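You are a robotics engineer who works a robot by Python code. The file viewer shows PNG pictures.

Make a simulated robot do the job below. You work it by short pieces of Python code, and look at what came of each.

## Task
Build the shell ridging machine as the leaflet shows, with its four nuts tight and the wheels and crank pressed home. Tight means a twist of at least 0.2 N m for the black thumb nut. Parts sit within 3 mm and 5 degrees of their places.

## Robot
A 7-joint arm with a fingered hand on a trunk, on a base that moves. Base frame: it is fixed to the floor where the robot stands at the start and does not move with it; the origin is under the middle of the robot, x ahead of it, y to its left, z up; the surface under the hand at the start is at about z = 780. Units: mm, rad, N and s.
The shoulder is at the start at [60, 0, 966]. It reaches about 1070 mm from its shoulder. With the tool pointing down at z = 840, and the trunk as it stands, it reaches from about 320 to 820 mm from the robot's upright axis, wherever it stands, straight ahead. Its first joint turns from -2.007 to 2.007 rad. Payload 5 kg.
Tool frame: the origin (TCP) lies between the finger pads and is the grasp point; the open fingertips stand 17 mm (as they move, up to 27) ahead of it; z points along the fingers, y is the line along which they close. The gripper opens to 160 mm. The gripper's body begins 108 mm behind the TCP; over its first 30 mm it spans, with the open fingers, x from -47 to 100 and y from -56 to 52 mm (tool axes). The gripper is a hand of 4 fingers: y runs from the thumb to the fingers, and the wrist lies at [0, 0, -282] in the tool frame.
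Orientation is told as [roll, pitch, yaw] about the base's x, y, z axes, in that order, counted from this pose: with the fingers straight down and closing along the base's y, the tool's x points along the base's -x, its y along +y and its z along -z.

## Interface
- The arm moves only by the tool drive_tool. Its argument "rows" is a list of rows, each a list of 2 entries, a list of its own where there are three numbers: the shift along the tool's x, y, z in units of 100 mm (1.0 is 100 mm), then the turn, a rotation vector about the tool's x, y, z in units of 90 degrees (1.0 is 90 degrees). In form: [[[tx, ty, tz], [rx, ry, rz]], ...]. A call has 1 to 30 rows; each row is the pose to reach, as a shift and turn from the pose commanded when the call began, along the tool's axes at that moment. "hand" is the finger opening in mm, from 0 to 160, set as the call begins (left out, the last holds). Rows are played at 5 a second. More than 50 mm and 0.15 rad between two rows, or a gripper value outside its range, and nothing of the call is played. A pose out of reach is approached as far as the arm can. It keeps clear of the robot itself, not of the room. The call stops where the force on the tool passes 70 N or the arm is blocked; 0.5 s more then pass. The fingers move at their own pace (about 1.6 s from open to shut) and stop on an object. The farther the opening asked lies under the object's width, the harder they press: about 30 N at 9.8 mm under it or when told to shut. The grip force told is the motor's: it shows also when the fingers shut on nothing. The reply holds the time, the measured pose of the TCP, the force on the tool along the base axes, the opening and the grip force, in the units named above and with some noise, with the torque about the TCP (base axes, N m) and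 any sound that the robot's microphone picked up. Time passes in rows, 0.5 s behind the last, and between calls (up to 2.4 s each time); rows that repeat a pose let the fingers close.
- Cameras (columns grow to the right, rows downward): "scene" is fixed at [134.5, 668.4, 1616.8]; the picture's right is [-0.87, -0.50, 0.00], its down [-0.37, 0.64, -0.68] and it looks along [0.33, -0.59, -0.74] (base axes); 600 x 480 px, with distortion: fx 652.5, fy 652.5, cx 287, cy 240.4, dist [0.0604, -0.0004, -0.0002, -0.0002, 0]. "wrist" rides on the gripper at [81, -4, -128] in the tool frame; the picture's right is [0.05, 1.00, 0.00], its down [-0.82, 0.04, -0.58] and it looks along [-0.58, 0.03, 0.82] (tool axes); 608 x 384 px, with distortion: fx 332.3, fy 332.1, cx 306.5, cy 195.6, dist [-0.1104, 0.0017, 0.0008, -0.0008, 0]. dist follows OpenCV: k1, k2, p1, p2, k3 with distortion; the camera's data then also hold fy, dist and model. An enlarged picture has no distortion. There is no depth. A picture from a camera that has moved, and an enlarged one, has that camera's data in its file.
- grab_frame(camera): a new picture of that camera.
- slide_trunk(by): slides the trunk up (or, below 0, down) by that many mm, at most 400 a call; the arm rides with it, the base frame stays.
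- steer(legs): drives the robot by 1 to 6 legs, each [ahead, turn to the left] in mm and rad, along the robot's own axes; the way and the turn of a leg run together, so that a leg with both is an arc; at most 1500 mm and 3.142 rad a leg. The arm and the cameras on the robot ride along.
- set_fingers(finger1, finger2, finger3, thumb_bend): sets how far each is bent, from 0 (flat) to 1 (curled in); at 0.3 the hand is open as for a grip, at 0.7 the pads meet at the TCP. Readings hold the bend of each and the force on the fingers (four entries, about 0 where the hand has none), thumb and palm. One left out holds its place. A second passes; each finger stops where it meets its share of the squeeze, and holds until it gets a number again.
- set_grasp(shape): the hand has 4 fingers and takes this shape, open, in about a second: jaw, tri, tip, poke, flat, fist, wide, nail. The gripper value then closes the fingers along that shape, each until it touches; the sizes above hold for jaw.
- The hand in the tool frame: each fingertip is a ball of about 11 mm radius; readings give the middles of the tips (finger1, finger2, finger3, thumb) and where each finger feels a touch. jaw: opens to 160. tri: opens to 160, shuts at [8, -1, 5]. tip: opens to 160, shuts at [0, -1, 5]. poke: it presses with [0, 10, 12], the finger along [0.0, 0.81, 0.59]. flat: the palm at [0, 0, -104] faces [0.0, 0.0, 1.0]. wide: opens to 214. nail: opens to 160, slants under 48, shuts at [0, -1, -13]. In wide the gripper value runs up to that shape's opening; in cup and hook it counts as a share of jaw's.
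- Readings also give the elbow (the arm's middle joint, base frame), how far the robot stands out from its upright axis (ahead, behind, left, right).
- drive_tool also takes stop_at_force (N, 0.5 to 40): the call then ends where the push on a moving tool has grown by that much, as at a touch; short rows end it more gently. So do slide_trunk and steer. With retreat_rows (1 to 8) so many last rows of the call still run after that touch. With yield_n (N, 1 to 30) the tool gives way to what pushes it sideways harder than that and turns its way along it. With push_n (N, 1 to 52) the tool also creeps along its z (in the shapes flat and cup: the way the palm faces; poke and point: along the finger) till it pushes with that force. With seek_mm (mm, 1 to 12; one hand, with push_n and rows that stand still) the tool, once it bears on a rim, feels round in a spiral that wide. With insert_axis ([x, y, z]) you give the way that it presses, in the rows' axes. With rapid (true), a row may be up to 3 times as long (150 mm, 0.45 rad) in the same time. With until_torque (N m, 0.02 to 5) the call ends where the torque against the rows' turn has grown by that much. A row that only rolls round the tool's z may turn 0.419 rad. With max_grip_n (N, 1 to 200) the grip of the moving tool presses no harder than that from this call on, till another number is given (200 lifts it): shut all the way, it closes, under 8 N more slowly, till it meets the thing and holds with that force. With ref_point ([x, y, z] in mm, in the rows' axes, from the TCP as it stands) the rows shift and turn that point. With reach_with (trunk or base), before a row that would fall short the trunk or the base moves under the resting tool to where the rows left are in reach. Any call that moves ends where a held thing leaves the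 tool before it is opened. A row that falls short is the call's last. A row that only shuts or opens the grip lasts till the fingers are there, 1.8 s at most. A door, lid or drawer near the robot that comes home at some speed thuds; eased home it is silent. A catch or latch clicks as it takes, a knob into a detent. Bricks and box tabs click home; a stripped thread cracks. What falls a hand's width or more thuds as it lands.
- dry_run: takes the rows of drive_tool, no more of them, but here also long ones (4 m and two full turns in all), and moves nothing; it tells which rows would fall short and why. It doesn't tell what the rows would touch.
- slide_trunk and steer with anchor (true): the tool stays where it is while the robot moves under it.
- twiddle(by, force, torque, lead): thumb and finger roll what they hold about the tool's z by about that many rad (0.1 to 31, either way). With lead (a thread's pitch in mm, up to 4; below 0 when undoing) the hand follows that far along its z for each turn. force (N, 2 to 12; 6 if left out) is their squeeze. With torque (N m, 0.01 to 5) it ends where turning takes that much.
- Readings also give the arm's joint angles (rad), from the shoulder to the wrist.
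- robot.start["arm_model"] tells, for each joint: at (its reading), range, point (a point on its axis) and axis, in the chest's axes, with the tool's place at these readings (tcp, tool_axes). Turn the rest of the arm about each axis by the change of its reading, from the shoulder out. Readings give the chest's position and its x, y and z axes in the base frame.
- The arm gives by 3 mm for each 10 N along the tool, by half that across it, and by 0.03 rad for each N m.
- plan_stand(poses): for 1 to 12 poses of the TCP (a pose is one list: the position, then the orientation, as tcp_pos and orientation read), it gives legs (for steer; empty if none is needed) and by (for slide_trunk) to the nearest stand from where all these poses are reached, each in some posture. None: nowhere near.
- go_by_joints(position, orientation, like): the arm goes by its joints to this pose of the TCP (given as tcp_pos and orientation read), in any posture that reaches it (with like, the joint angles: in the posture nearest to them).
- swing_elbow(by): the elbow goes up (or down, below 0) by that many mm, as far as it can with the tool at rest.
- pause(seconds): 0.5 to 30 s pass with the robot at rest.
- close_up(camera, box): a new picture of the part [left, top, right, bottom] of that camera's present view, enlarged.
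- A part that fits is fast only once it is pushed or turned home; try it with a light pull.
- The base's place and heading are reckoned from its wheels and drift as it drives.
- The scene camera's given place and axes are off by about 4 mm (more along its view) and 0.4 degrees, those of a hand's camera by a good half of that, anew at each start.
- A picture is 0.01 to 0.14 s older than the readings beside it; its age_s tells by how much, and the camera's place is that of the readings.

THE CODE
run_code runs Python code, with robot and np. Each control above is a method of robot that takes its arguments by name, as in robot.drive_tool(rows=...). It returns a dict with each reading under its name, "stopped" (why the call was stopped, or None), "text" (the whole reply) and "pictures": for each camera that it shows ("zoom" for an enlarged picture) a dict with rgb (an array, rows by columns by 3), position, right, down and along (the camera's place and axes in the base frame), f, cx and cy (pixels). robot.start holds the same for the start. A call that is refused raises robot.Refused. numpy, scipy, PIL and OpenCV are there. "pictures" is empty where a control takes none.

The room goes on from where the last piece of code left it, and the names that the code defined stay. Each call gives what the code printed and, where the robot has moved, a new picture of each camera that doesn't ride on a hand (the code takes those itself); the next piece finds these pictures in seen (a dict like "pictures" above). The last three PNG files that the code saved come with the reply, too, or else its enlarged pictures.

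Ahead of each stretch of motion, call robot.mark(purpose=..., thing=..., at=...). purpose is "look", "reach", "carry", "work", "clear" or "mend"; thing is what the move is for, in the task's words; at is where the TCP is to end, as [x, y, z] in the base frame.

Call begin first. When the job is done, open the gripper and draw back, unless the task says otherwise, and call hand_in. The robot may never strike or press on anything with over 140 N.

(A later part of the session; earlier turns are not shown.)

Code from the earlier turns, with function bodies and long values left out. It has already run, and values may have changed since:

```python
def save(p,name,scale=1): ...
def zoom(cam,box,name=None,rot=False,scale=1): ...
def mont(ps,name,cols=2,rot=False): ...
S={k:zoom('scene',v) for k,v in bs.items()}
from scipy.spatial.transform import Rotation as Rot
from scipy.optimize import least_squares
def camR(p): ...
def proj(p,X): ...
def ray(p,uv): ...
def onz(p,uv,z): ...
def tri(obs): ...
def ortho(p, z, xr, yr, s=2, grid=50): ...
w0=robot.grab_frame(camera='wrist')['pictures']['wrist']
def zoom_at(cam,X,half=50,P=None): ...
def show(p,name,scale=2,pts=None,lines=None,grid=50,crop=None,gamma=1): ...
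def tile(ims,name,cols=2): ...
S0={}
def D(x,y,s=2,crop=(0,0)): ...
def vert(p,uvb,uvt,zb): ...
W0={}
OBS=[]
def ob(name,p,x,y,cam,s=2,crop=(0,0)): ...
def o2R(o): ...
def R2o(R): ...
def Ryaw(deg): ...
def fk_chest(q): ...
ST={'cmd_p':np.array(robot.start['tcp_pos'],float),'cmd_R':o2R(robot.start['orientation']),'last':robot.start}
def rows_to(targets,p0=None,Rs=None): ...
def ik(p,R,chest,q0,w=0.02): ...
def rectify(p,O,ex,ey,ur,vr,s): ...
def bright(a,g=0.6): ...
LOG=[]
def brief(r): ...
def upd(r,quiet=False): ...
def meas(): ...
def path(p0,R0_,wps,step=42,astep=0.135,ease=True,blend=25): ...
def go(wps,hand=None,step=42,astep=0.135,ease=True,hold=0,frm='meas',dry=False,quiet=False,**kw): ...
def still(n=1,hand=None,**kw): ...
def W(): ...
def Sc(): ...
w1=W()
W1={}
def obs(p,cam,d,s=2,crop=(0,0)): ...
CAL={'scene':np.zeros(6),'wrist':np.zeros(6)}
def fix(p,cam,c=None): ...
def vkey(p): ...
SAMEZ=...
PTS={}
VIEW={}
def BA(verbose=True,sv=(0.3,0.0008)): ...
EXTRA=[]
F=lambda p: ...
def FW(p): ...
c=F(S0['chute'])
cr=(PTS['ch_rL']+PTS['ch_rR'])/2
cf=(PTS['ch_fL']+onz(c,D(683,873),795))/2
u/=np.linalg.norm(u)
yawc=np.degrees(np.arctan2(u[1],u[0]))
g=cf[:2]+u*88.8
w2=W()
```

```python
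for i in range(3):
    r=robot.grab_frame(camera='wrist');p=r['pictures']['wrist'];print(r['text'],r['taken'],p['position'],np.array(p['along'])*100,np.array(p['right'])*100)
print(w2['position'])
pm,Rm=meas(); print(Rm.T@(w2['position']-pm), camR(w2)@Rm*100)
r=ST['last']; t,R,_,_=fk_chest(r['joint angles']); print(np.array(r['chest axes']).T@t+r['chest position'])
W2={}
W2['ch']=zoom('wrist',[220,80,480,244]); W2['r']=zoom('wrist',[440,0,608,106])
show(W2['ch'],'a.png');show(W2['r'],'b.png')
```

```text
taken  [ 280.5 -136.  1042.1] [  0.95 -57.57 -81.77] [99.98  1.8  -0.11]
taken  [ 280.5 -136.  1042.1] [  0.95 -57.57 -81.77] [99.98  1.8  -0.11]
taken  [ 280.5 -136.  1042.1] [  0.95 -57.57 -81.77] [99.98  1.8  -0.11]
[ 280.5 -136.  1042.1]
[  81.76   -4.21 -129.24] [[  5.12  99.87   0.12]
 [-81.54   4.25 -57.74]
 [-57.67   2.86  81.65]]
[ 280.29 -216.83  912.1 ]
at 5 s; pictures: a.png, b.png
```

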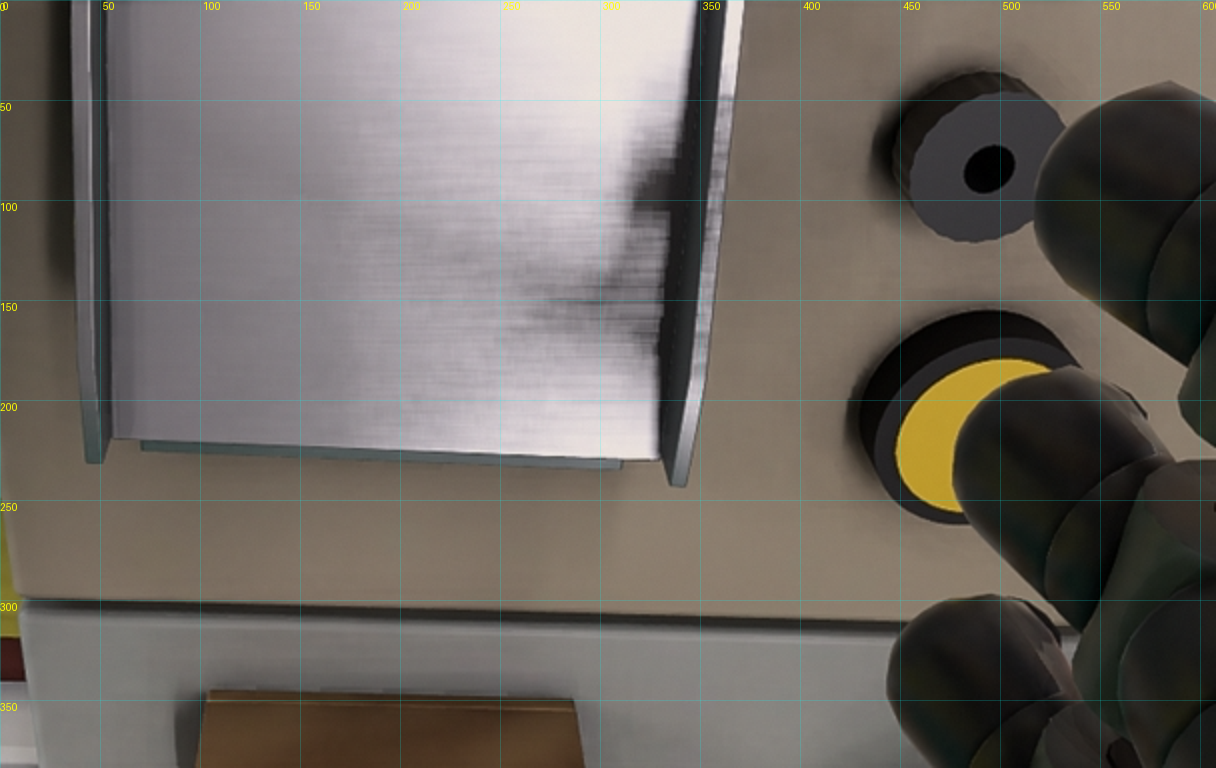

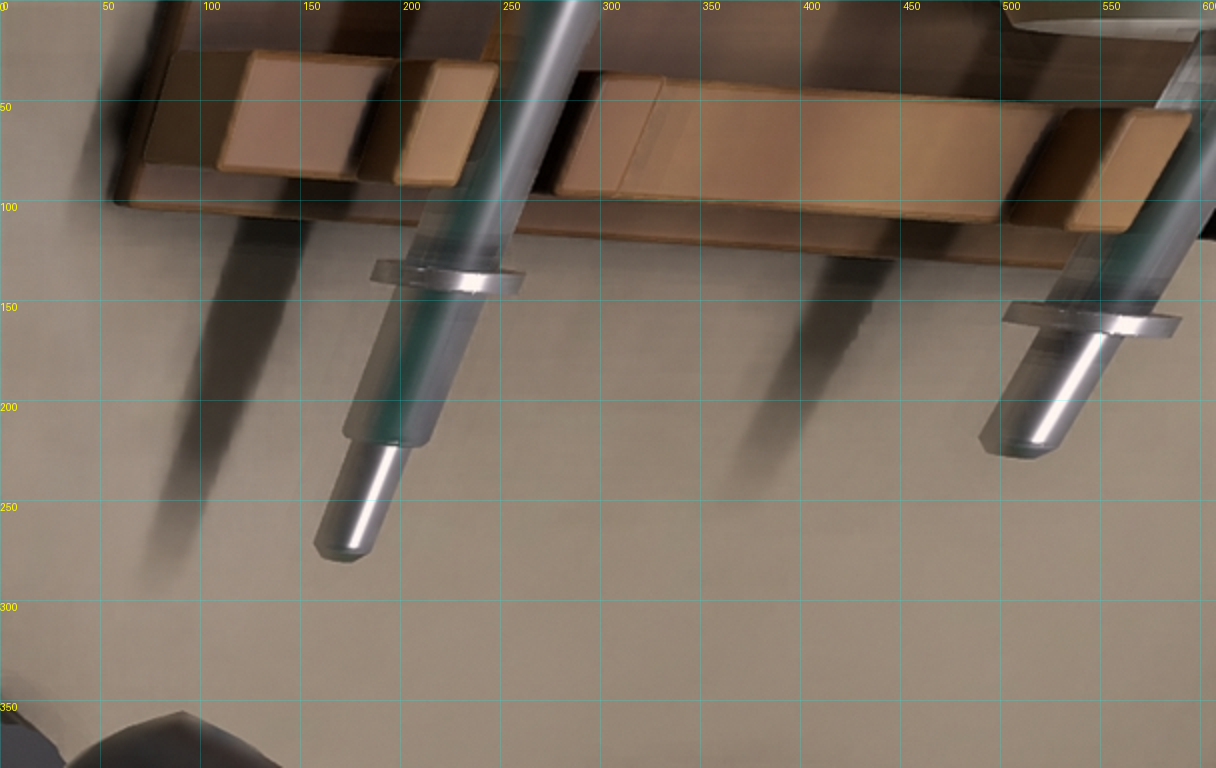

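```python
obs(W2['ch'],'wrist',{'nutB':(989,168),'ch_rR':(86,463),'ch_rL':(687,487),'ch_tabR':(141,450),'ch_tabL':(622,469)})
obs(S0['chute'],'scene',{'ch_tabR':(992,350)})
BA(False)
for n in ['ch_rL','ch_rR','ch_fL','ch_fLb','ch_tabR','ch_tabL','f1_bot']: print(n,PTS[n])
Rs=[camR(w)@o2R(r['orientation']) for w,r in [(w0,robot.start),(w1,LOG[0]),(w2,LOG[1])]]
RCT=Rot.from_matrix(np.array(Rs)).mean().as_matrix(); TCT=np.array([81.3,-3.8,-128.4]); print(RCT*100)
def tool_of(p):
    R=camR(p).T@RCT; return np.array(p['position'])-R@TCT,R
def meas():
    ST['w']=W(); return tool_of(ST['w'])
def where():
    p,R=meas(); print('at',p,np.degrees(R2o(R))); return p,R
where()
```

```text
scene [0.47 1.46 6.68] [-0.27 -0.11 -0.24] sd [2.21 1.88 3.49] 
wrist [ 0.04  0.78 -0.89] [-0.27  0.01 -0.2 ] sd [0.76 1.48 1.97] [0.1  0.11 0.15] 
rms 0.18603258225677727
(np.float64(280.5), np.float64(-136.0), np.float64(1042.1)) [ 0.16  0.1  -0.01] [ 0.01 -0.02 -0.01]
(np.float64(363.5), np.float64(-28.8), np.float64(1179.8)) [-0.24 -0.28 -0.14] [-0.09  0.01  0.01]
(np.float64(463.9), np.float64(12.2), np.float64(1215.9)) [0.07 0.17 0.14] [ 0.05  0.   -0.01]
bad [('f1_bot', 'wrist', np.float64(0.85)), ('f1_b1', 'wrist', np.float64(0.69)), ('f1_b1', 'wrist', np.float64(0.63)), ('f1_bot', 'wrist', np.float64(0.4)), ('L_BR', 'wrist', np.float64(0.37)), ('f1_s6', 'wrist', np.float64(0.32))]
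ch_rL [ 330.66 -267.81  837.  ]
ch_rR [ 231.99 -264.66  837.03]
ch_fL [ 334.87 -130.92  796.64]
ch_fLb [ 334.74 -130.32  781.53]
ch_tabR [ 231.04 -294.26  784.23]
ch_tabL [ 329.42 -297.18  784.7 ]
f1_bot [491.93  52.44 781.49]
[[  5.02  99.87   0.09]
 [-81.57   4.15 -57.7 ]
 [-57.64   2.83  81.67]]
at [ 281.65 -217.18  913.57] [ -0.02   0.09 -91.85]
at 5 s; pictures: none, as the robot has not moved
```

```python
tm=(PTS['ch_tabL']+PTS['ch_tabR'])/2; cr=(PTS['ch_rL']+PTS['ch_rR'])/2
v=(PTS['ch_tabL']-PTS['ch_fLb'])[:2]; yawc=np.degrees(np.arctan2(v[1],v[0])); u=v/np.linalg.norm(v)
g=tm[:2]-u*79.6; print(yawc,g)
go([([g[0]+1,g[1],808],Ryaw(yawc))],step=30)
where()
r=still(5,hand=85,max_grip_n=25); print(r['fingertips'])
where()
W3={'full':W()}; show(W3['full'],'a.png',grid=0)
```

```text
-91.82312927576615 [ 282.76 -216.16]
t=6.6 p=[285.4, -217.0, 809.6] o=[ -0.06  -0.11 -91.85] F=[0.2, -0.6, 1.3] T=[-0.02, -0.01, 0.02] w=122.1 gf=0.1 ff=[0.0, 0.1, 0.0, 0.0, 0.0, 0.0] q=[0.485, -0.059, -0.272, 2.461, -0.251, 0.855, -0.93]
  joints allow a turn about the tool's z of: [3.84, -2.094]
at [ 285.63 -217.07  809.86] [ -0.03  -0.04 -91.69]
t=8.8 p=[285.4, -216.9, 809.4] o=[  0.06  -0.11 -91.85] F=[0.2, 0.3, 0.1] T=[-0.02, -0.07, 0.01] w=91.3 gf=19.3 ff=[7.5, 7.3, 7.4, 0.1, 21.6, 0.0] q=[0.485, -0.059, -0.274, 2.463, -0.25, 0.853, -0.932]
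  mean force: [0.3, 0.16, 0.04] | touch: [[29.6, 46.0, 6.5], [-1.2, 46.6, 6.0], [-29.0, 45.9, 7.6], [0.2, -53.5, 4.3]] | joints allow a turn about the tool's z of: [3.84, -2.094]
[[30.2, 54.4, 6.5], [0.7, 54.3, 7.9], [-30.5, 53.9, 6.8], [-0.5, -61.9, 4.4]]
at [ 285.64 -216.98  809.57] [  0.06  -0.04 -91.68]
at 9 s; pictures: scene, a.png
```

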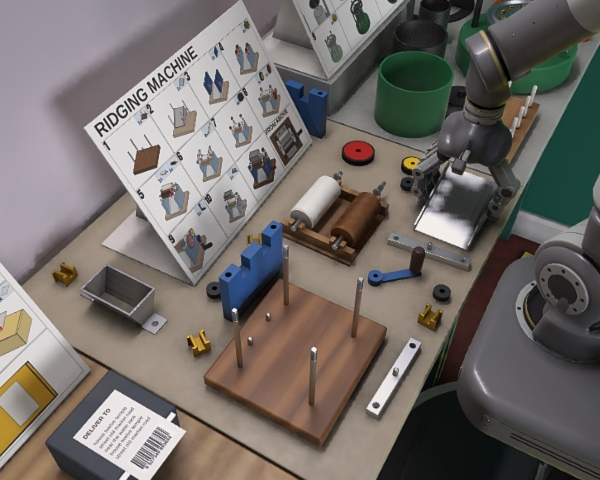

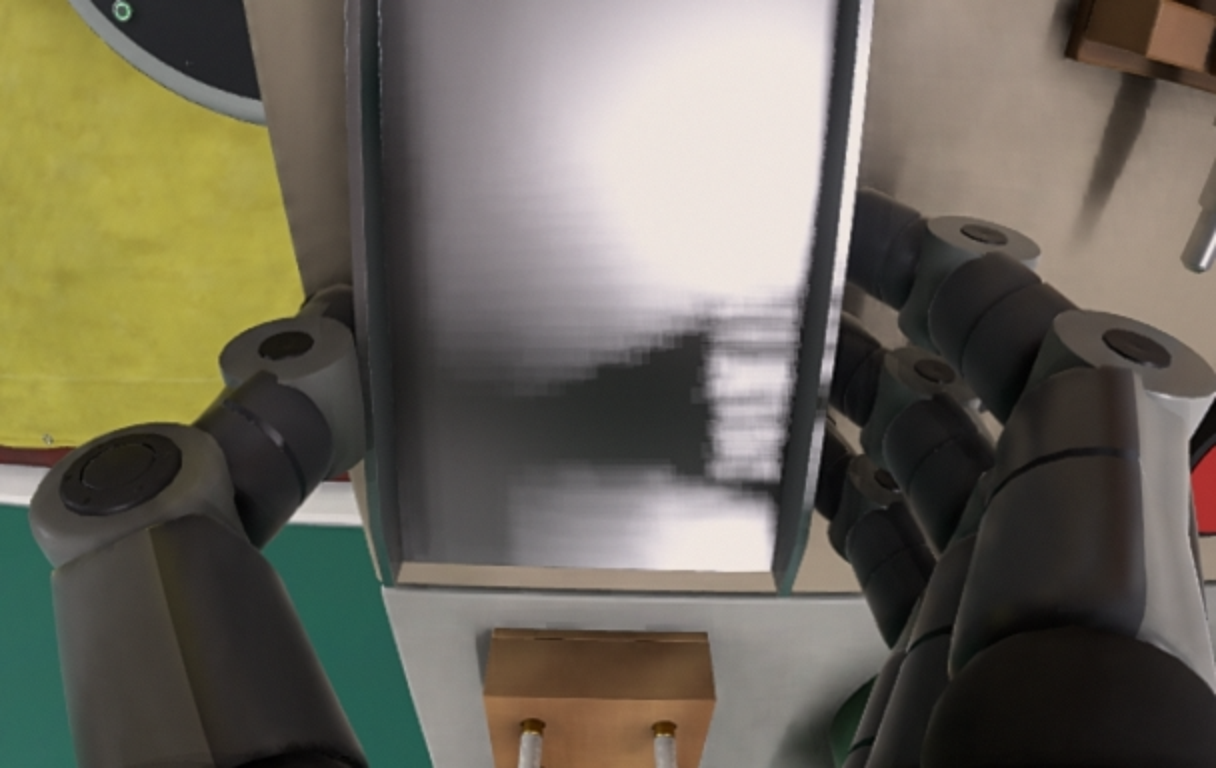

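```python
def cam_at(p,R):
    q={k:v for k,v in w0.items() if k!='rgb'}; q['position']=np.asarray(p,float)+R@TCT; q['right'],q['down'],q['along']=RCT@R.T; return q
approx=np.array([[443,260,934],[326,262,934],[324,133,934],[441,131,934],[450,222,815],[449,171,815],[324,133,800],[441,131,800]])
for p_,y_ in [([350,10,985],-25),([360,30,985],-15),([350,40,985],-30),([350,0,985],0)]:
    print(p_,y_,np.round(proj(cam_at(p_,Ryaw(y_)),approx)*2).astype(int).tolist())
robot.mark(purpose='carry',thing='chute',at=[383,197,829])
p,R=meas()
wps=[(p+[0,0,25],R,20),(p+[8,25,100],Ryaw(-85)),([350,30,990],Ryaw(-15))]
go(wps,dry=True)
go(wps); where(); print(ST['cmd_p'])
W4={'full':W()}; show(W4['full'],'a.png',grid=0)
```

```text
[350, 10, 985] -25 [[1343, 273], [1266, 6], [1022, 20], [1040, 376], [1093, 196], [995, 227], [859, -15], [903, 228]]
[360, 30, 985] -15 [[1262, 365], [1315, 60], [971, 70], [942, 421], [1022, 259], [924, 274], [830, 17], [837, 261]]
[350, 40, 985] -30 [[1310, 242], [1242, -70], [896, 29], [975, 377], [1049, 180], [949, 220], [781, -7], [857, 228]]
[350, 0, 985] 0 [[1202, 506], [1340, 266], [1067, 213], [938, 501], [1002, 365], [917, 359], [904, 109], [843, 328]]
14 rows; would fall short: row 6, 7, 8, 9, 10, 11, 12, 13, 14 (row 6: joint 2 at its end (1 is at the shoulder); short by 9.0 mm and 0.035 rad; another posture of the arm reaches the last pose; with reach_with the robot looks for a place from which the rows are in reach)
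fingertips at the last pose, as now bent (base frame): [[336.0, 91.0, 981.0], [365.0, 83.0, 981.0], [394.0, 76.0, 981.0], [335.0, -29.0, 984.0]]
t=11.9 p=[304.0, -153.4, 919.8] o=[  0.     0.23 -72.82] F=[-0.7, -0.2, -1.6] T=[0.02, -0.02, -0.02] w=91.1 gf=17.4 ff=[6.9, 6.9, 7.0, 0.0, 20.9, 0.1] q=[0.641, -0.309, 0.07, 2.354, -0.335, 1.292, -1.246]
  touch: [[29.6, 45.5, 6.2], [0.0, 46.5, 5.6], [-29.8, 46.1, 6.8], [0.1, -52.5, 4.5]] | out of reach, approached as far as the arm can: row 6 (row 6: the arm would meet the robot's body; short by 12.0 mm and 0.052 rad) | joints allow a turn about the tool's z of: [4.189, -0.349]
at [ 304.48 -152.35  921.61] [  0.07   0.21 -72.8 ]
[ 304.48 -152.35  921.61]
at 12 s; pictures: scene, a.png
```

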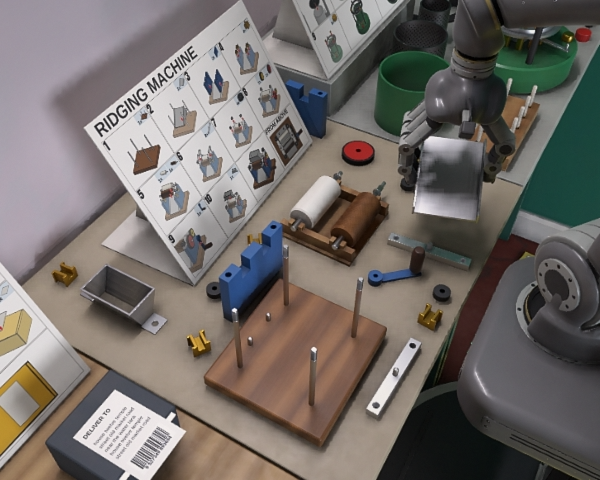

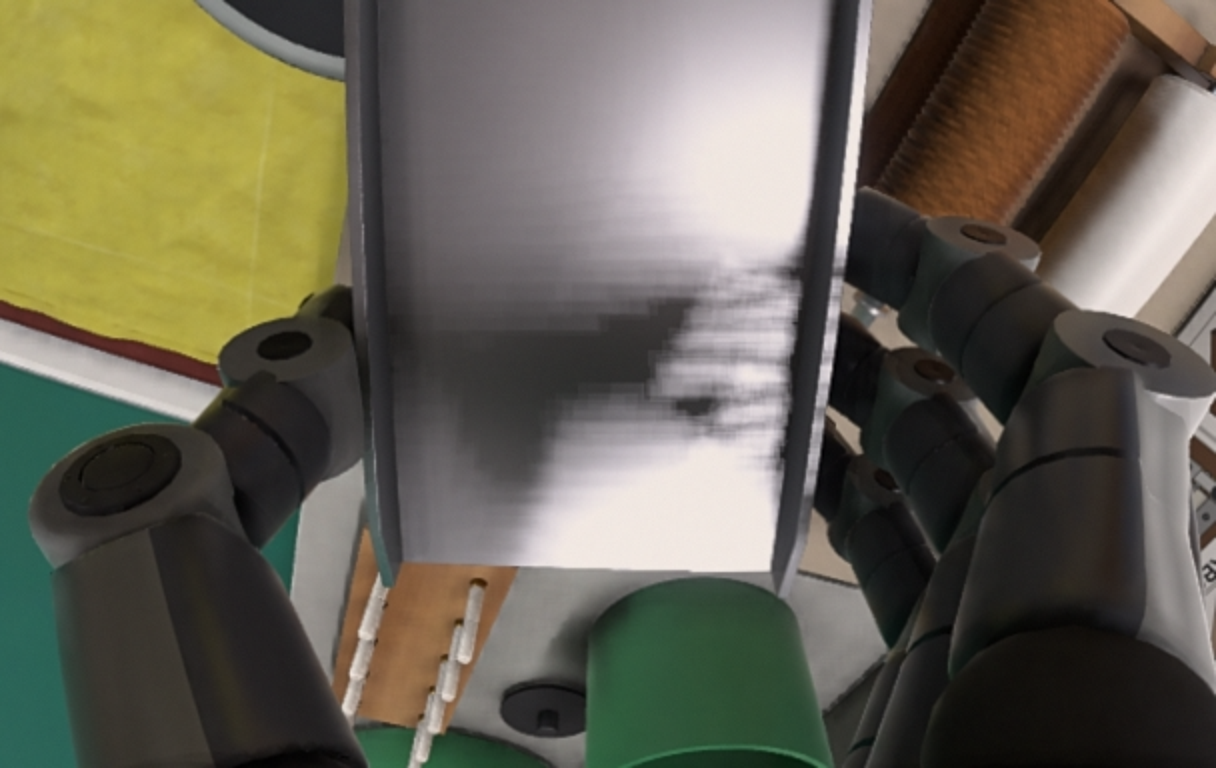

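```python
def reach_ok(wps,**kw):
    import io,contextlib
    with contextlib.redirect_stdout(io.StringIO()): r=go(wps,dry=True,**kw)
    ok='every row is in reach' in r['text']
    if not ok: print('NOT IN REACH:',r['text'])
    return ok
def trunk(by,**kw):
    r=upd(robot.slide_trunk(by=by,**kw))
    if not kw.get('anchor'): ST['cmd_p']=ST['cmd_p']+[0,0,by]
    return r
trunk(70)
wps=[([335,-70,990],Ryaw(-45)),([345,0,985],Ryaw(-8))]
if reach_ok(wps):
    go(wps); where(); print(ST['cmd_p'])
W4={'full':W()}; show(W4['full'],'a.png',grid=0)
```

```text
t=13.3 p=[303.8, -152.6, 991.2] o=[  0.     0.23 -72.82] F=[0.2, -0.2, -0.7] T=[-0.01, -0.03, -0.03] w=91.1 gf=17.7 ff=[6.8, 6.9, 7.0, 0.1, 20.7, 0.0] q=[0.639, -0.309, 0.068, 2.356, -0.335, 1.292, -1.244]
  touch: [[30.1, 46.7, 6.0], [-0.1, 45.4, 6.3], [-30.9, 45.9, 5.8], [-1.0, -52.3, 3.5]]
NOT IN REACH: would fall short: row 2, 3, 4, 5, 6, 7, 8, 9, 10 (row 2: joint 2 at its end (1 is at the shoulder); short by 22.0 mm and 0.122 rad; another posture of the arm reaches the last pose; with reach_with the robot looks for a place from which the rows are in reach)
fingertips at the last pose, as now bent (base frame): [[323.0, 57.0, 979.0], [352.0, 53.0, 979.0], [382.0, 49.0, 978.0], [336.0, -63.0, 981.0]]
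at 13 s; pictures: scene, a.png
```

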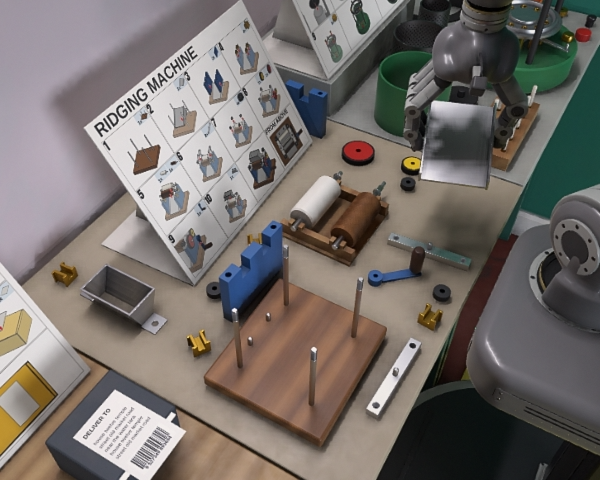

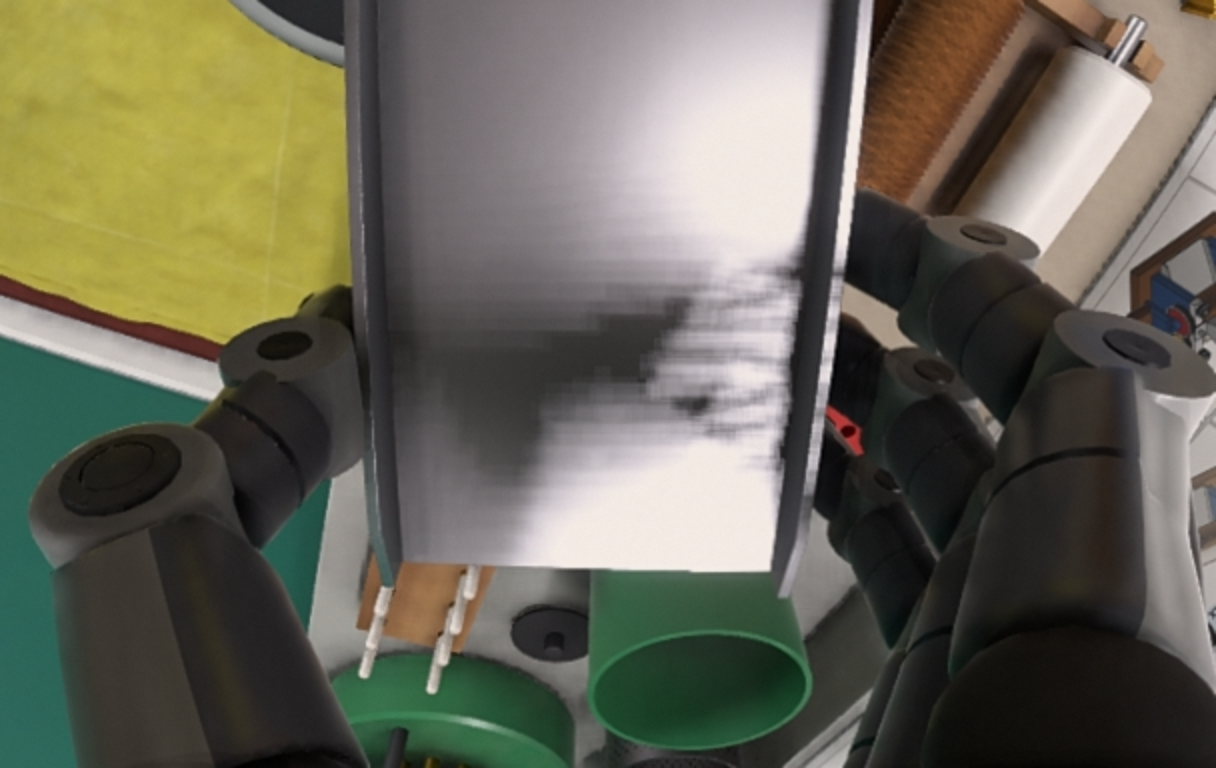

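```python
for p_,y_ in [([375,20,978],-10),([370,30,975],-5),([375,10,975],0),([380,40,978],-15)]:
    print(p_,y_,np.round(proj(cam_at(p_,Ryaw(y_)),approx)*2).astype(int).tolist())
wps=[([360,-100,985],Ryaw(-50)),([375,20,975],Ryaw(-3))]
if reach_ok(wps):
    go(wps); where(); print(ST['cmd_p'])
W4={'full':W()}; show(W4['full'],'a.png',grid=0)
```

```text
[375, 20, 978] -10 [[1276, 386], [1336, 92], [1037, 48], [962, 419], [1033, 269], [936, 276], [866, 1], [849, 256]]
[370, 30, 975] -5 [[1223, 448], [1340, 158], [1012, 108], [912, 460], [995, 312], [900, 312], [853, 38], [816, 286]]
[375, 10, 975] 0 [[1229, 478], [1361, 213], [1088, 134], [946, 470], [1011, 334], [921, 327], [905, 54], [841, 295]]
[380, 40, 978] -15 [[1269, 333], [1298, 12], [946, -3], [924, 392], [1014, 231], [911, 247], [807, -28], [820, 234]]
t=16.1 p=[374.2, 21.3, 973.2] o=[-0.17  0.23 -3.15] F=[0.0, -0.3, -1.6] T=[0.0, -0.02, 0.04] w=91.1 gf=18.6 ff=[6.9, 6.9, 6.9, 0.1, 20.8, 0.0] q=[0.229, -0.22, 0.262, 2.323, -0.271, 1.215, -1.857]
  touch: [[29.8, 45.9, 5.7], [-0.6, 46.1, 6.6], [-30.5, 45.7, 6.9], [0.1, -52.3, 4.5]] | joints allow a turn about the tool's z of: [5.061, -1.222]
at [375.54  20.9  973.85] [-0.07  0.11 -2.99]
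[374.83  19.55 976.16]
at 16 s; pictures: scene, a.png
```

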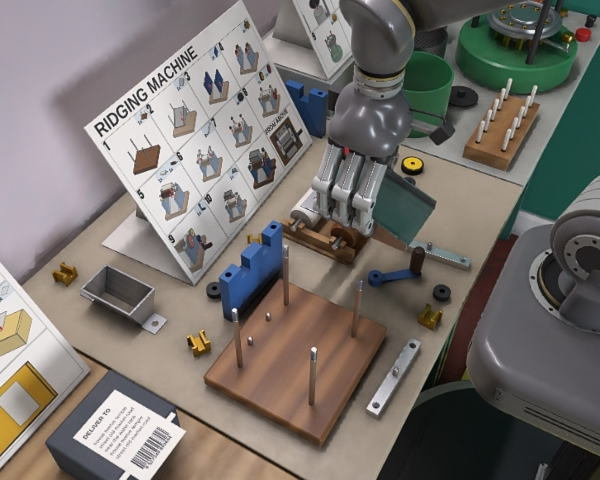

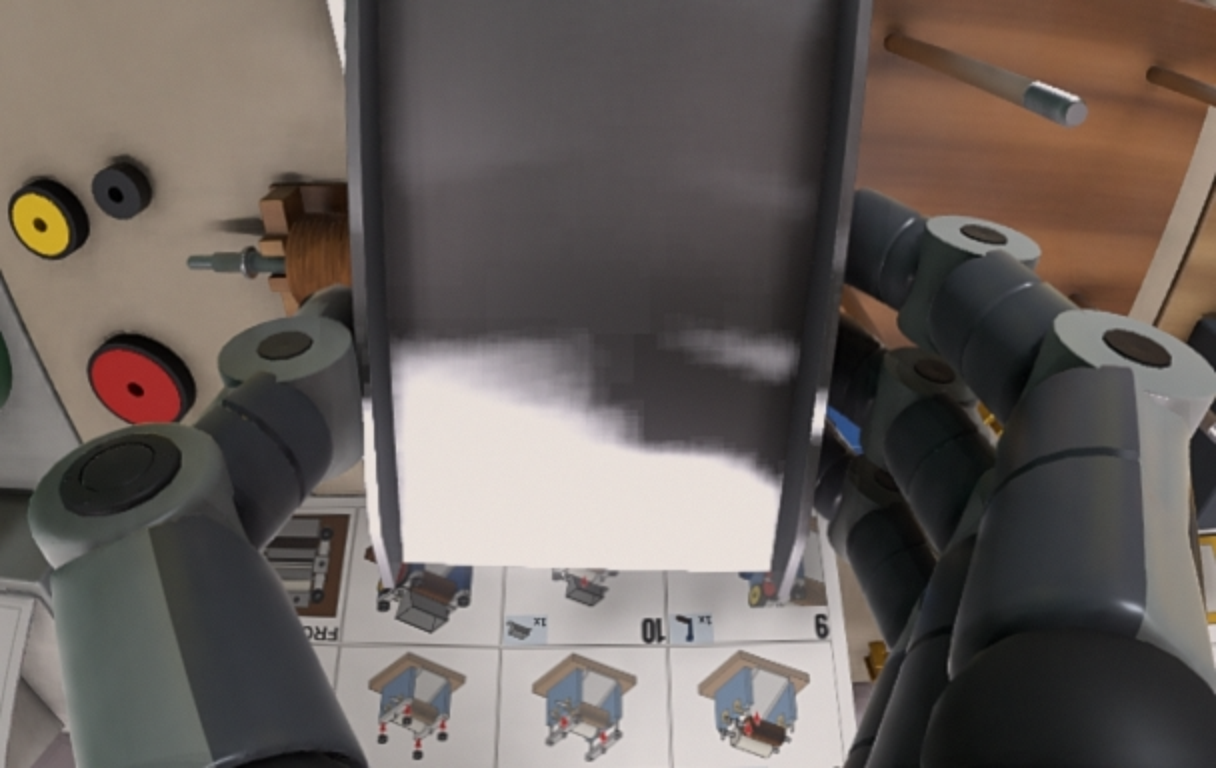

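```python
W4['post']=zoom('wrist',[430,0,608,112]); W4['wh']=zoom('wrist',[0,70,220,209]); W4['ch']=zoom('wrist',[170,215,420,373]); S0['ch4']=zoom('scene',[305,150,445,262])
show(W4['post'],'a.png');tile([show(W4['wh'],None,1),show(W4['ch'],None,1)],'b.png',1);show(S0['ch4'],'c.png')
tile([show(W4['wh'],None,2),show(W4['ch'],None,2,crop=[0,100,608,280])],'b.png',1)
```

```text
at 16 s; pictures: a.png, c.png, b.png
```

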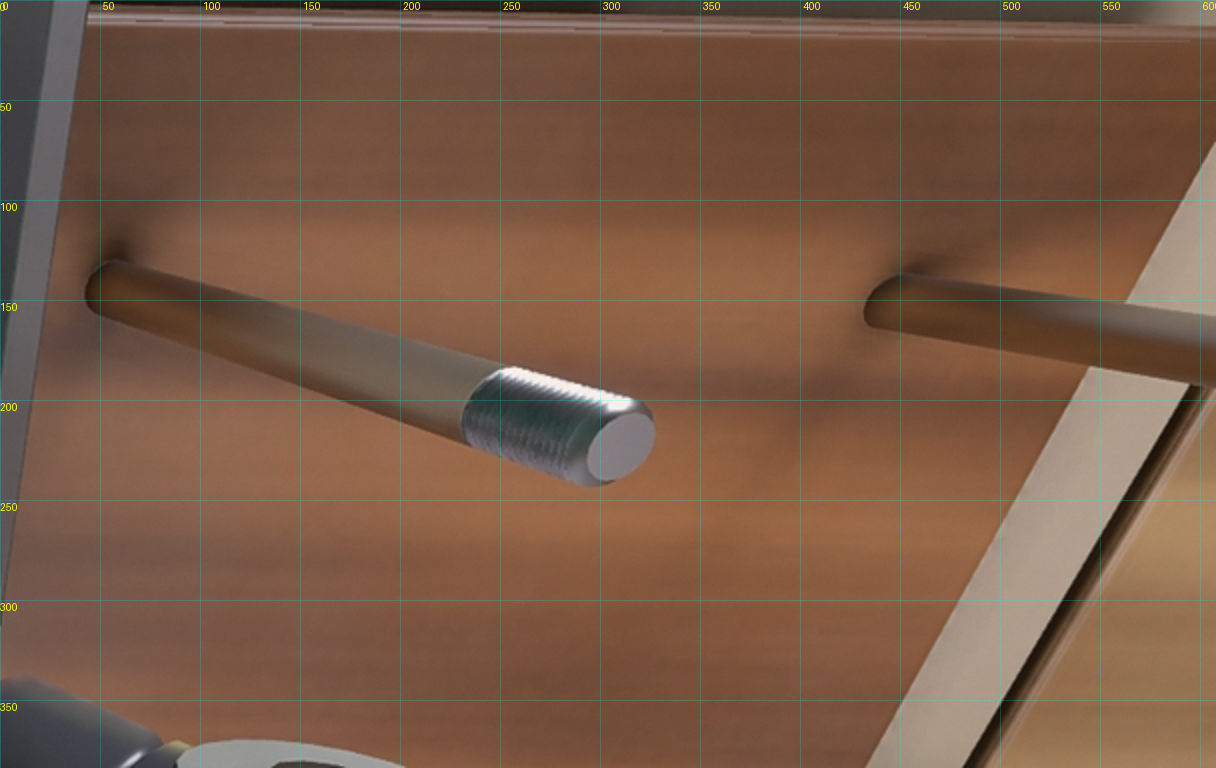

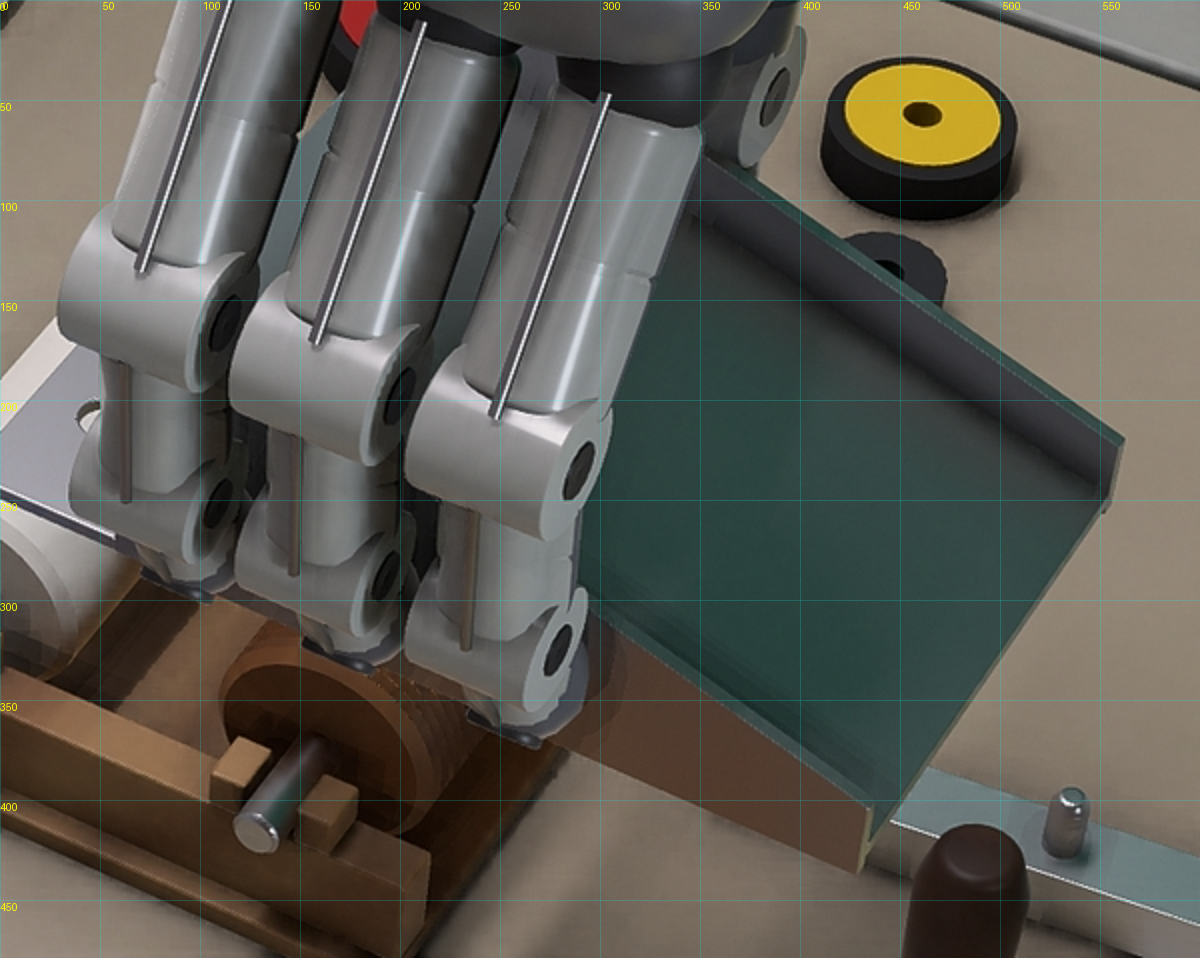

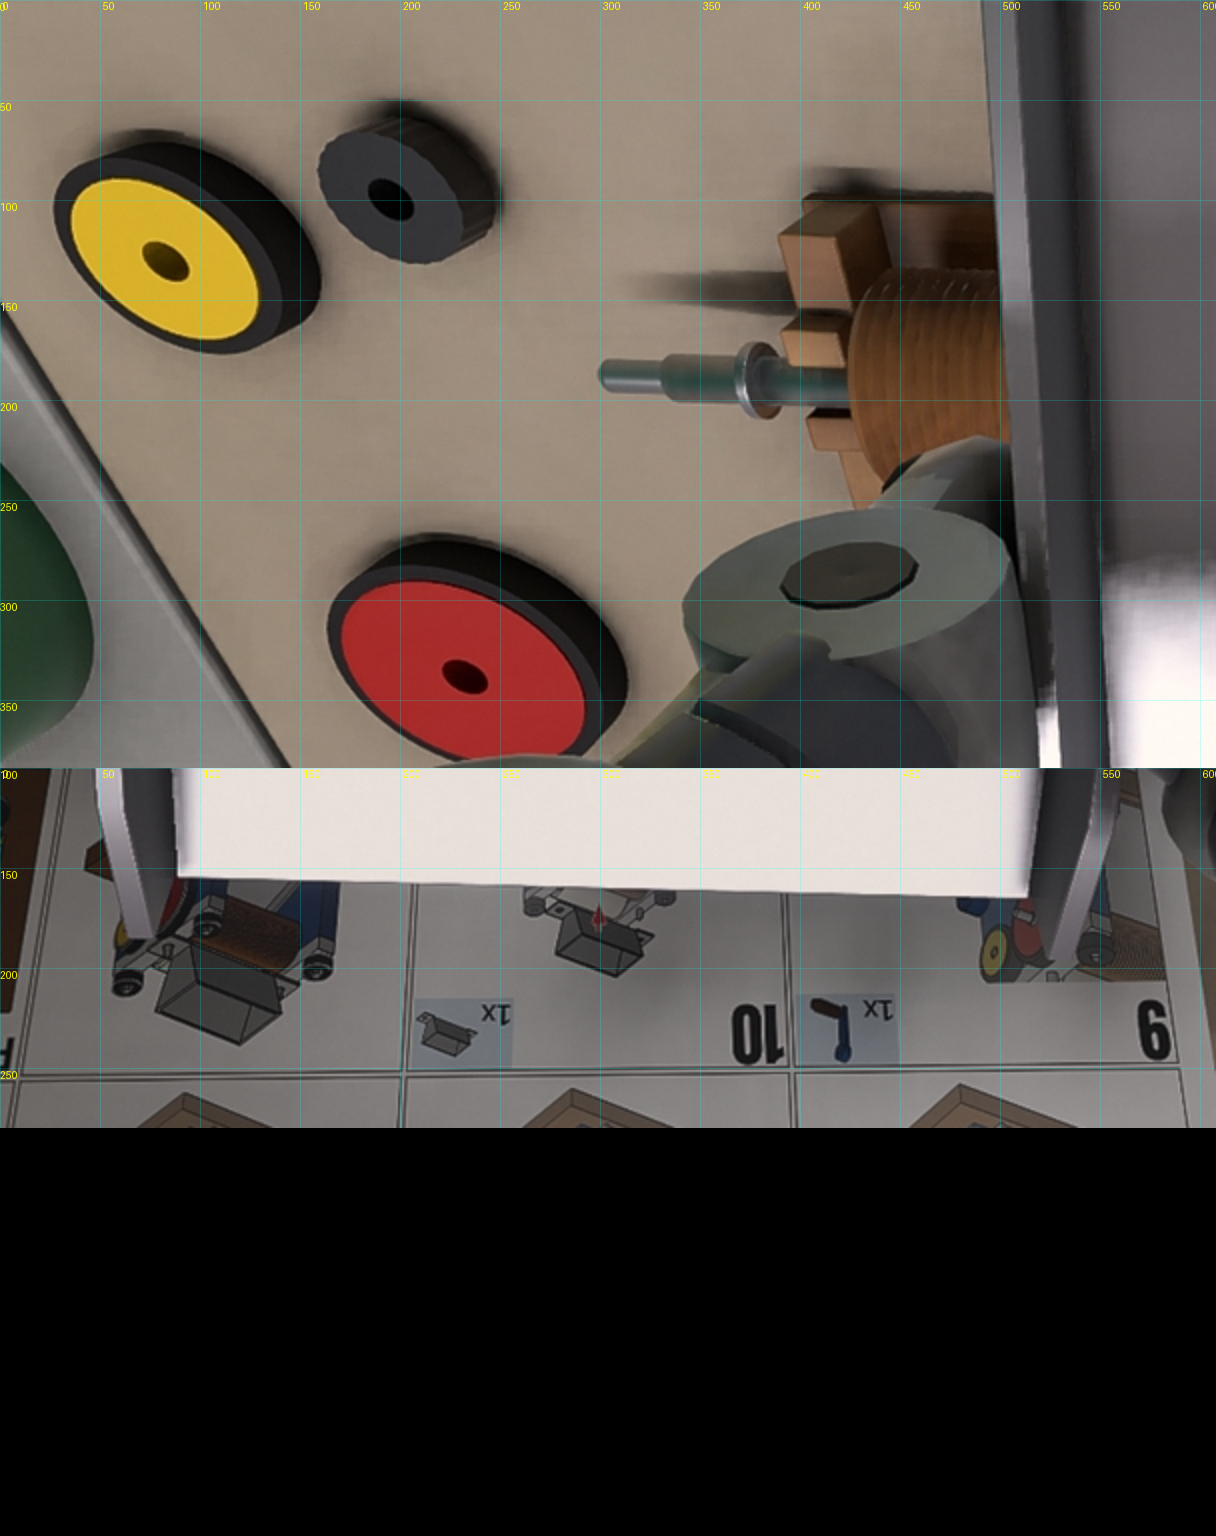

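```python
obs(W4['post'],'wrist',{'postC':(621,447),'footC':(108,288),'footB':(891,300)})
obs(S0['C'],'scene',{'footC':(524,789)});obs(S0['B'],'scene',{'footB':(497,765)});obs(S0['A'],'scene',{'footA':(542,792)});obs(S0['D'],'scene',{'footD':(553,826)})
obs(W4['wh'],'wrist',{'yel':(166,261),'nutB':(391,200),'red':(465,676)})
SAMEZ.append(['footA','footB','footC','footD']); SAMEZ.append(['postA','postB','postC','postD'])
EXTRA=[lambda X:(X('postC')-X('footC'))[:2]/0.3, lambda X:(X('f1_c4')-X('f1_bot'))[:2]/0.3, lambda X:(X('f2_c1')-X('f2_b1'))[:2]/0.3]
BA(False)
for n in ['postC','footC','footB','ch_rL','ch_rR','ch_fL','ch_fLb','ch_tabR','ch_tabL','f1_bot','f1_hL','f1_hR']: print(n,PTS[n])
zt=PTS['postC'][2]
for k,t_ in [('A',(473,121)),('B',(527,112)),('C',(607,106)),('D',(548,134))]: print(k,onz(F(S0[k]),D(*t_),zt))
zp=PTS['footC'][2]
print('pin1',*vert(F(S0['A']),D(663,526),D(658,458),zp)); print('pin2',*vert(F(S0['A']),D(879,236),D(876,168),zp))
S0['tab4']=zoom('scene',[270,170,370,250]); show(S0['tab4'],'a.png')
```

```text
scene [ 1.5   0.81 12.06] [-0.31 -0.1  -0.33] sd [2.   1.88 2.84] 
wrist [ 0.46 -0.28 -1.89] [-0.24  0.01 -0.25] sd [0.67 1.46 2.02] [0.08 0.1  0.13] 
rms 0.18723961709979847
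(np.float64(280.5), np.float64(-136.0), np.float64(1042.1)) [ 0.12  0.09 -0.16] [ 0.01 -0.02 -0.01]
(np.float64(294.4), np.float64(21.5), np.float64(1102.4)) [-0.02 -0.22 -0.12] [-0.03  0.    0.01]
(np.float64(363.5), np.float64(-28.8), np.float64(1179.8)) [-0.21 -0.12  0.03] [-0.06  0.01  0.  ]
(np.float64(463.9), np.float64(12.2), np.float64(1215.9)) [0.11 0.26 0.23] [ 0.08  0.01 -0.01]
bad [('f1_bot', 'wrist', np.float64(0.72)), ('f1_b1', 'wrist', np.float64(0.7)), ('f1_b1', 'wrist', np.float64(0.63)), ('f1_bot', 'wrist', np.float64(0.58)), ('f1_c4', 'wrist', np.float64(0.38)), ('L_BR', 'wrist', np.float64(0.37))]
postC [322.93 137.19 940.72]
footC [322.79 137.08 809.3 ]
footB [325.23 264.28 809.32]
ch_rL [ 330.49 -265.1   839.49]
ch_rR [ 232.69 -261.86  839.46]
ch_fL [ 334.84 -129.07  799.67]
ch_fLb [ 334.71 -128.37  784.83]
ch_tabR [ 231.76 -291.46  786.82]
ch_tabL [ 329.25 -294.12  787.8 ]
f1_bot [490.87  52.52 784.84]
f1_hL [508.76 177.88 883.  ]
f1_hR [500.54  63.25 882.92]
A [440.48 261.64 940.72]
B [325.57 264.09 940.72]
C [322.99 137.21 940.72]
D [437.83 134.78 940.72]
pin1 [447.52 222.96 809.3 ] [447.49 222.94 823.75]
pin2 [446.55 173.13 809.3 ] [446.58 173.14 823.52]
at 16 s; pictures: a.png
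```

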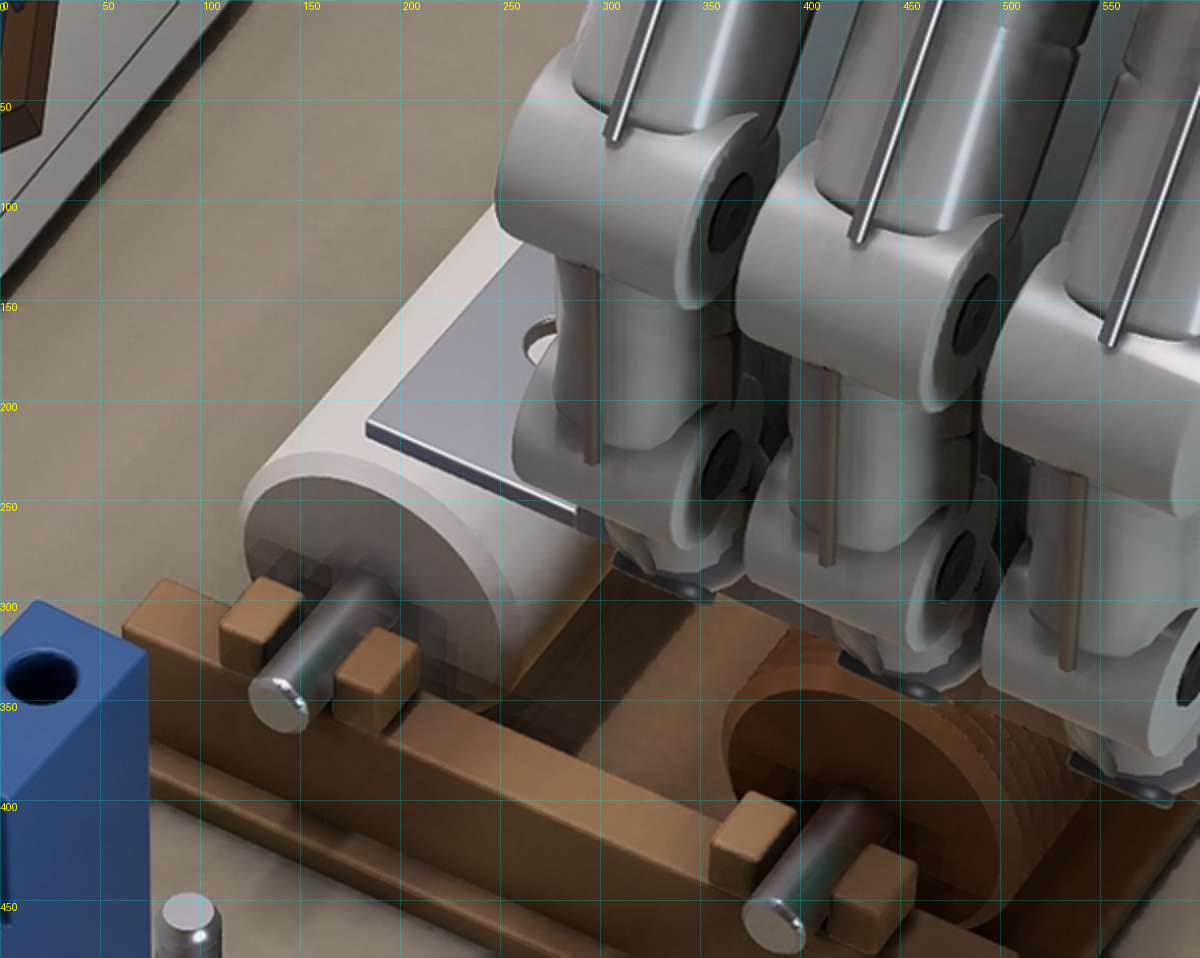

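```python
def fitpose(model,observ,R_init,t_init,prior=None,verbose=True):
    """model: name->xyz; observ: (picture (calibrated), name, uv). Returns R,t in the base frame."""
    def f(x):
        R=Rot.from_rotvec(x[3:]).as_matrix()@R_init;t=t_init+x[:3];res=[]
        for p,n,uv in observ:
            X=R@np.asarray(model[n],float)+t; d=np.linalg.norm(X-p['position'])
            res+=list((proj(p,X)[0]-uv)*d/p['f']/0.15)
        if prior is not None: res+=list(x/np.asarray(prior))
        return np.array(res)
    s=least_squares(f,np.zeros(6)); x=s.x; R=Rot.from_rotvec(x[3:]).as_matrix()@R_init;t=t_init+x[:3]
    if verbose: print('t',t,'rpy',np.degrees(Rot.from_matrix(R).as_euler('xyz')),'res mm',np.round(s.fun[:2*len(observ)]*0.15,2))
    return R,t
def Rz(d): return Rot.from_euler('z',d,degrees=True).as_matrix()
CH={'fL':(0,48.9,15),'fLb':(0,48.9,0),'fR':(0,-48.9,15),'fRb':(0,-48.9,0),'rL':(136.2,48.9,54.7),'rR':(136.2,-48.9,54.7),'tabL':(165.6,48.9,2.7),'tabR':(165.6,-48.9,2.7)}
o_=[(FW(W4['ch']),'rR',D(133,938-768,2,(0,100))),(FW(W4['ch']),'rL',D(1070,959-768,2,(0,100))),
(F(S0['ch4']),'fL',D(868,809)),(F(S0['ch4']),'fLb',D(859,874)),(F(S0['ch4']),'fR',D(1125,438)),(F(S0['tab4']),'tabL',D(366,421))]
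pt,Rt=meas()
Rc_,tc_=fitpose(CH,o_,Rz(-3),pt+[-87,0,-25])
H_R,H_t=Rt.T@Rc_,Rt.T@(tc_-pt); print(H_t)
hole=onz(F(S0['tab4']),D(558,341),(Rc_@np.array([152,25,2.7])+tc_)[2]); print('hole local',Rc_.T@(hole-tc_))
```

```text
t [286.12  21.95 948.15] rpy [-0.6   0.16 -3.06] res mm [-0.42 -0.19  0.51 -0.23  0.06 -0.02 -0.38 -0.27 -0.24 -0.07  0.21  0.05]
[89.31 -3.6  25.87]
hole local [153.23  24.81   2.7 ]
at 16 s; pictures: none, as the robot has not moved
```

```python
def tool_for(Ro,to,H_R,H_t):
    R=Ro@H_R.T; return to-R@H_t,R
BY=-1.2
pinm=np.array([447.0,198.05,809.3])
pT,RT=tool_for(Rz(BY),pinm-Rz(BY)@[153,0,0],H_R,H_t); print(pT,np.degrees(R2o(RT)))
wps=[([378,60,985],RT),(pT+[0,-10,150],RT),(pT+[0,0,135],RT),(pT+[0,0,28],RT,30)]
if reach_ok(wps):
    go(wps); where(); print(ST['cmd_p'])
W5={'full':W()}; show(W5['full'],'a.png',grid=0)
S0['p5']=zoom('scene',[215,255,345,359]); show(S0['p5'],'b.png')
```

```text
[383.36 202.84 835.29] [ 0.53 -0.06 -1.14]
t=18.6 p=[382.2, 202.4, 863.7] o=[ 0.17 -0.23 -1.38] F=[-0.3, 0.1, -1.6] T=[-0.01, -0.05, 0.01] w=91.1 gf=17.8 ff=[6.8, 7.0, 6.9, 0.0, 20.7, 0.0] q=[0.04, 0.166, 0.635, 2.292, -0.365, 0.834, -1.068]
  touch: [[30.0, 46.4, 6.4], [-0.4, 45.5, 5.8], [-29.6, 46.0, 6.0], [-0.3, -53.6, 4.1]] | joints allow a turn about the tool's z of: [4.189, -2.443]
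at [382.77 203.09 864.36] [ 0.34 -0.31 -1.24]
[382.65 201.48 865.6 ]
at 19 s; pictures: scene, a.png, b.png
```

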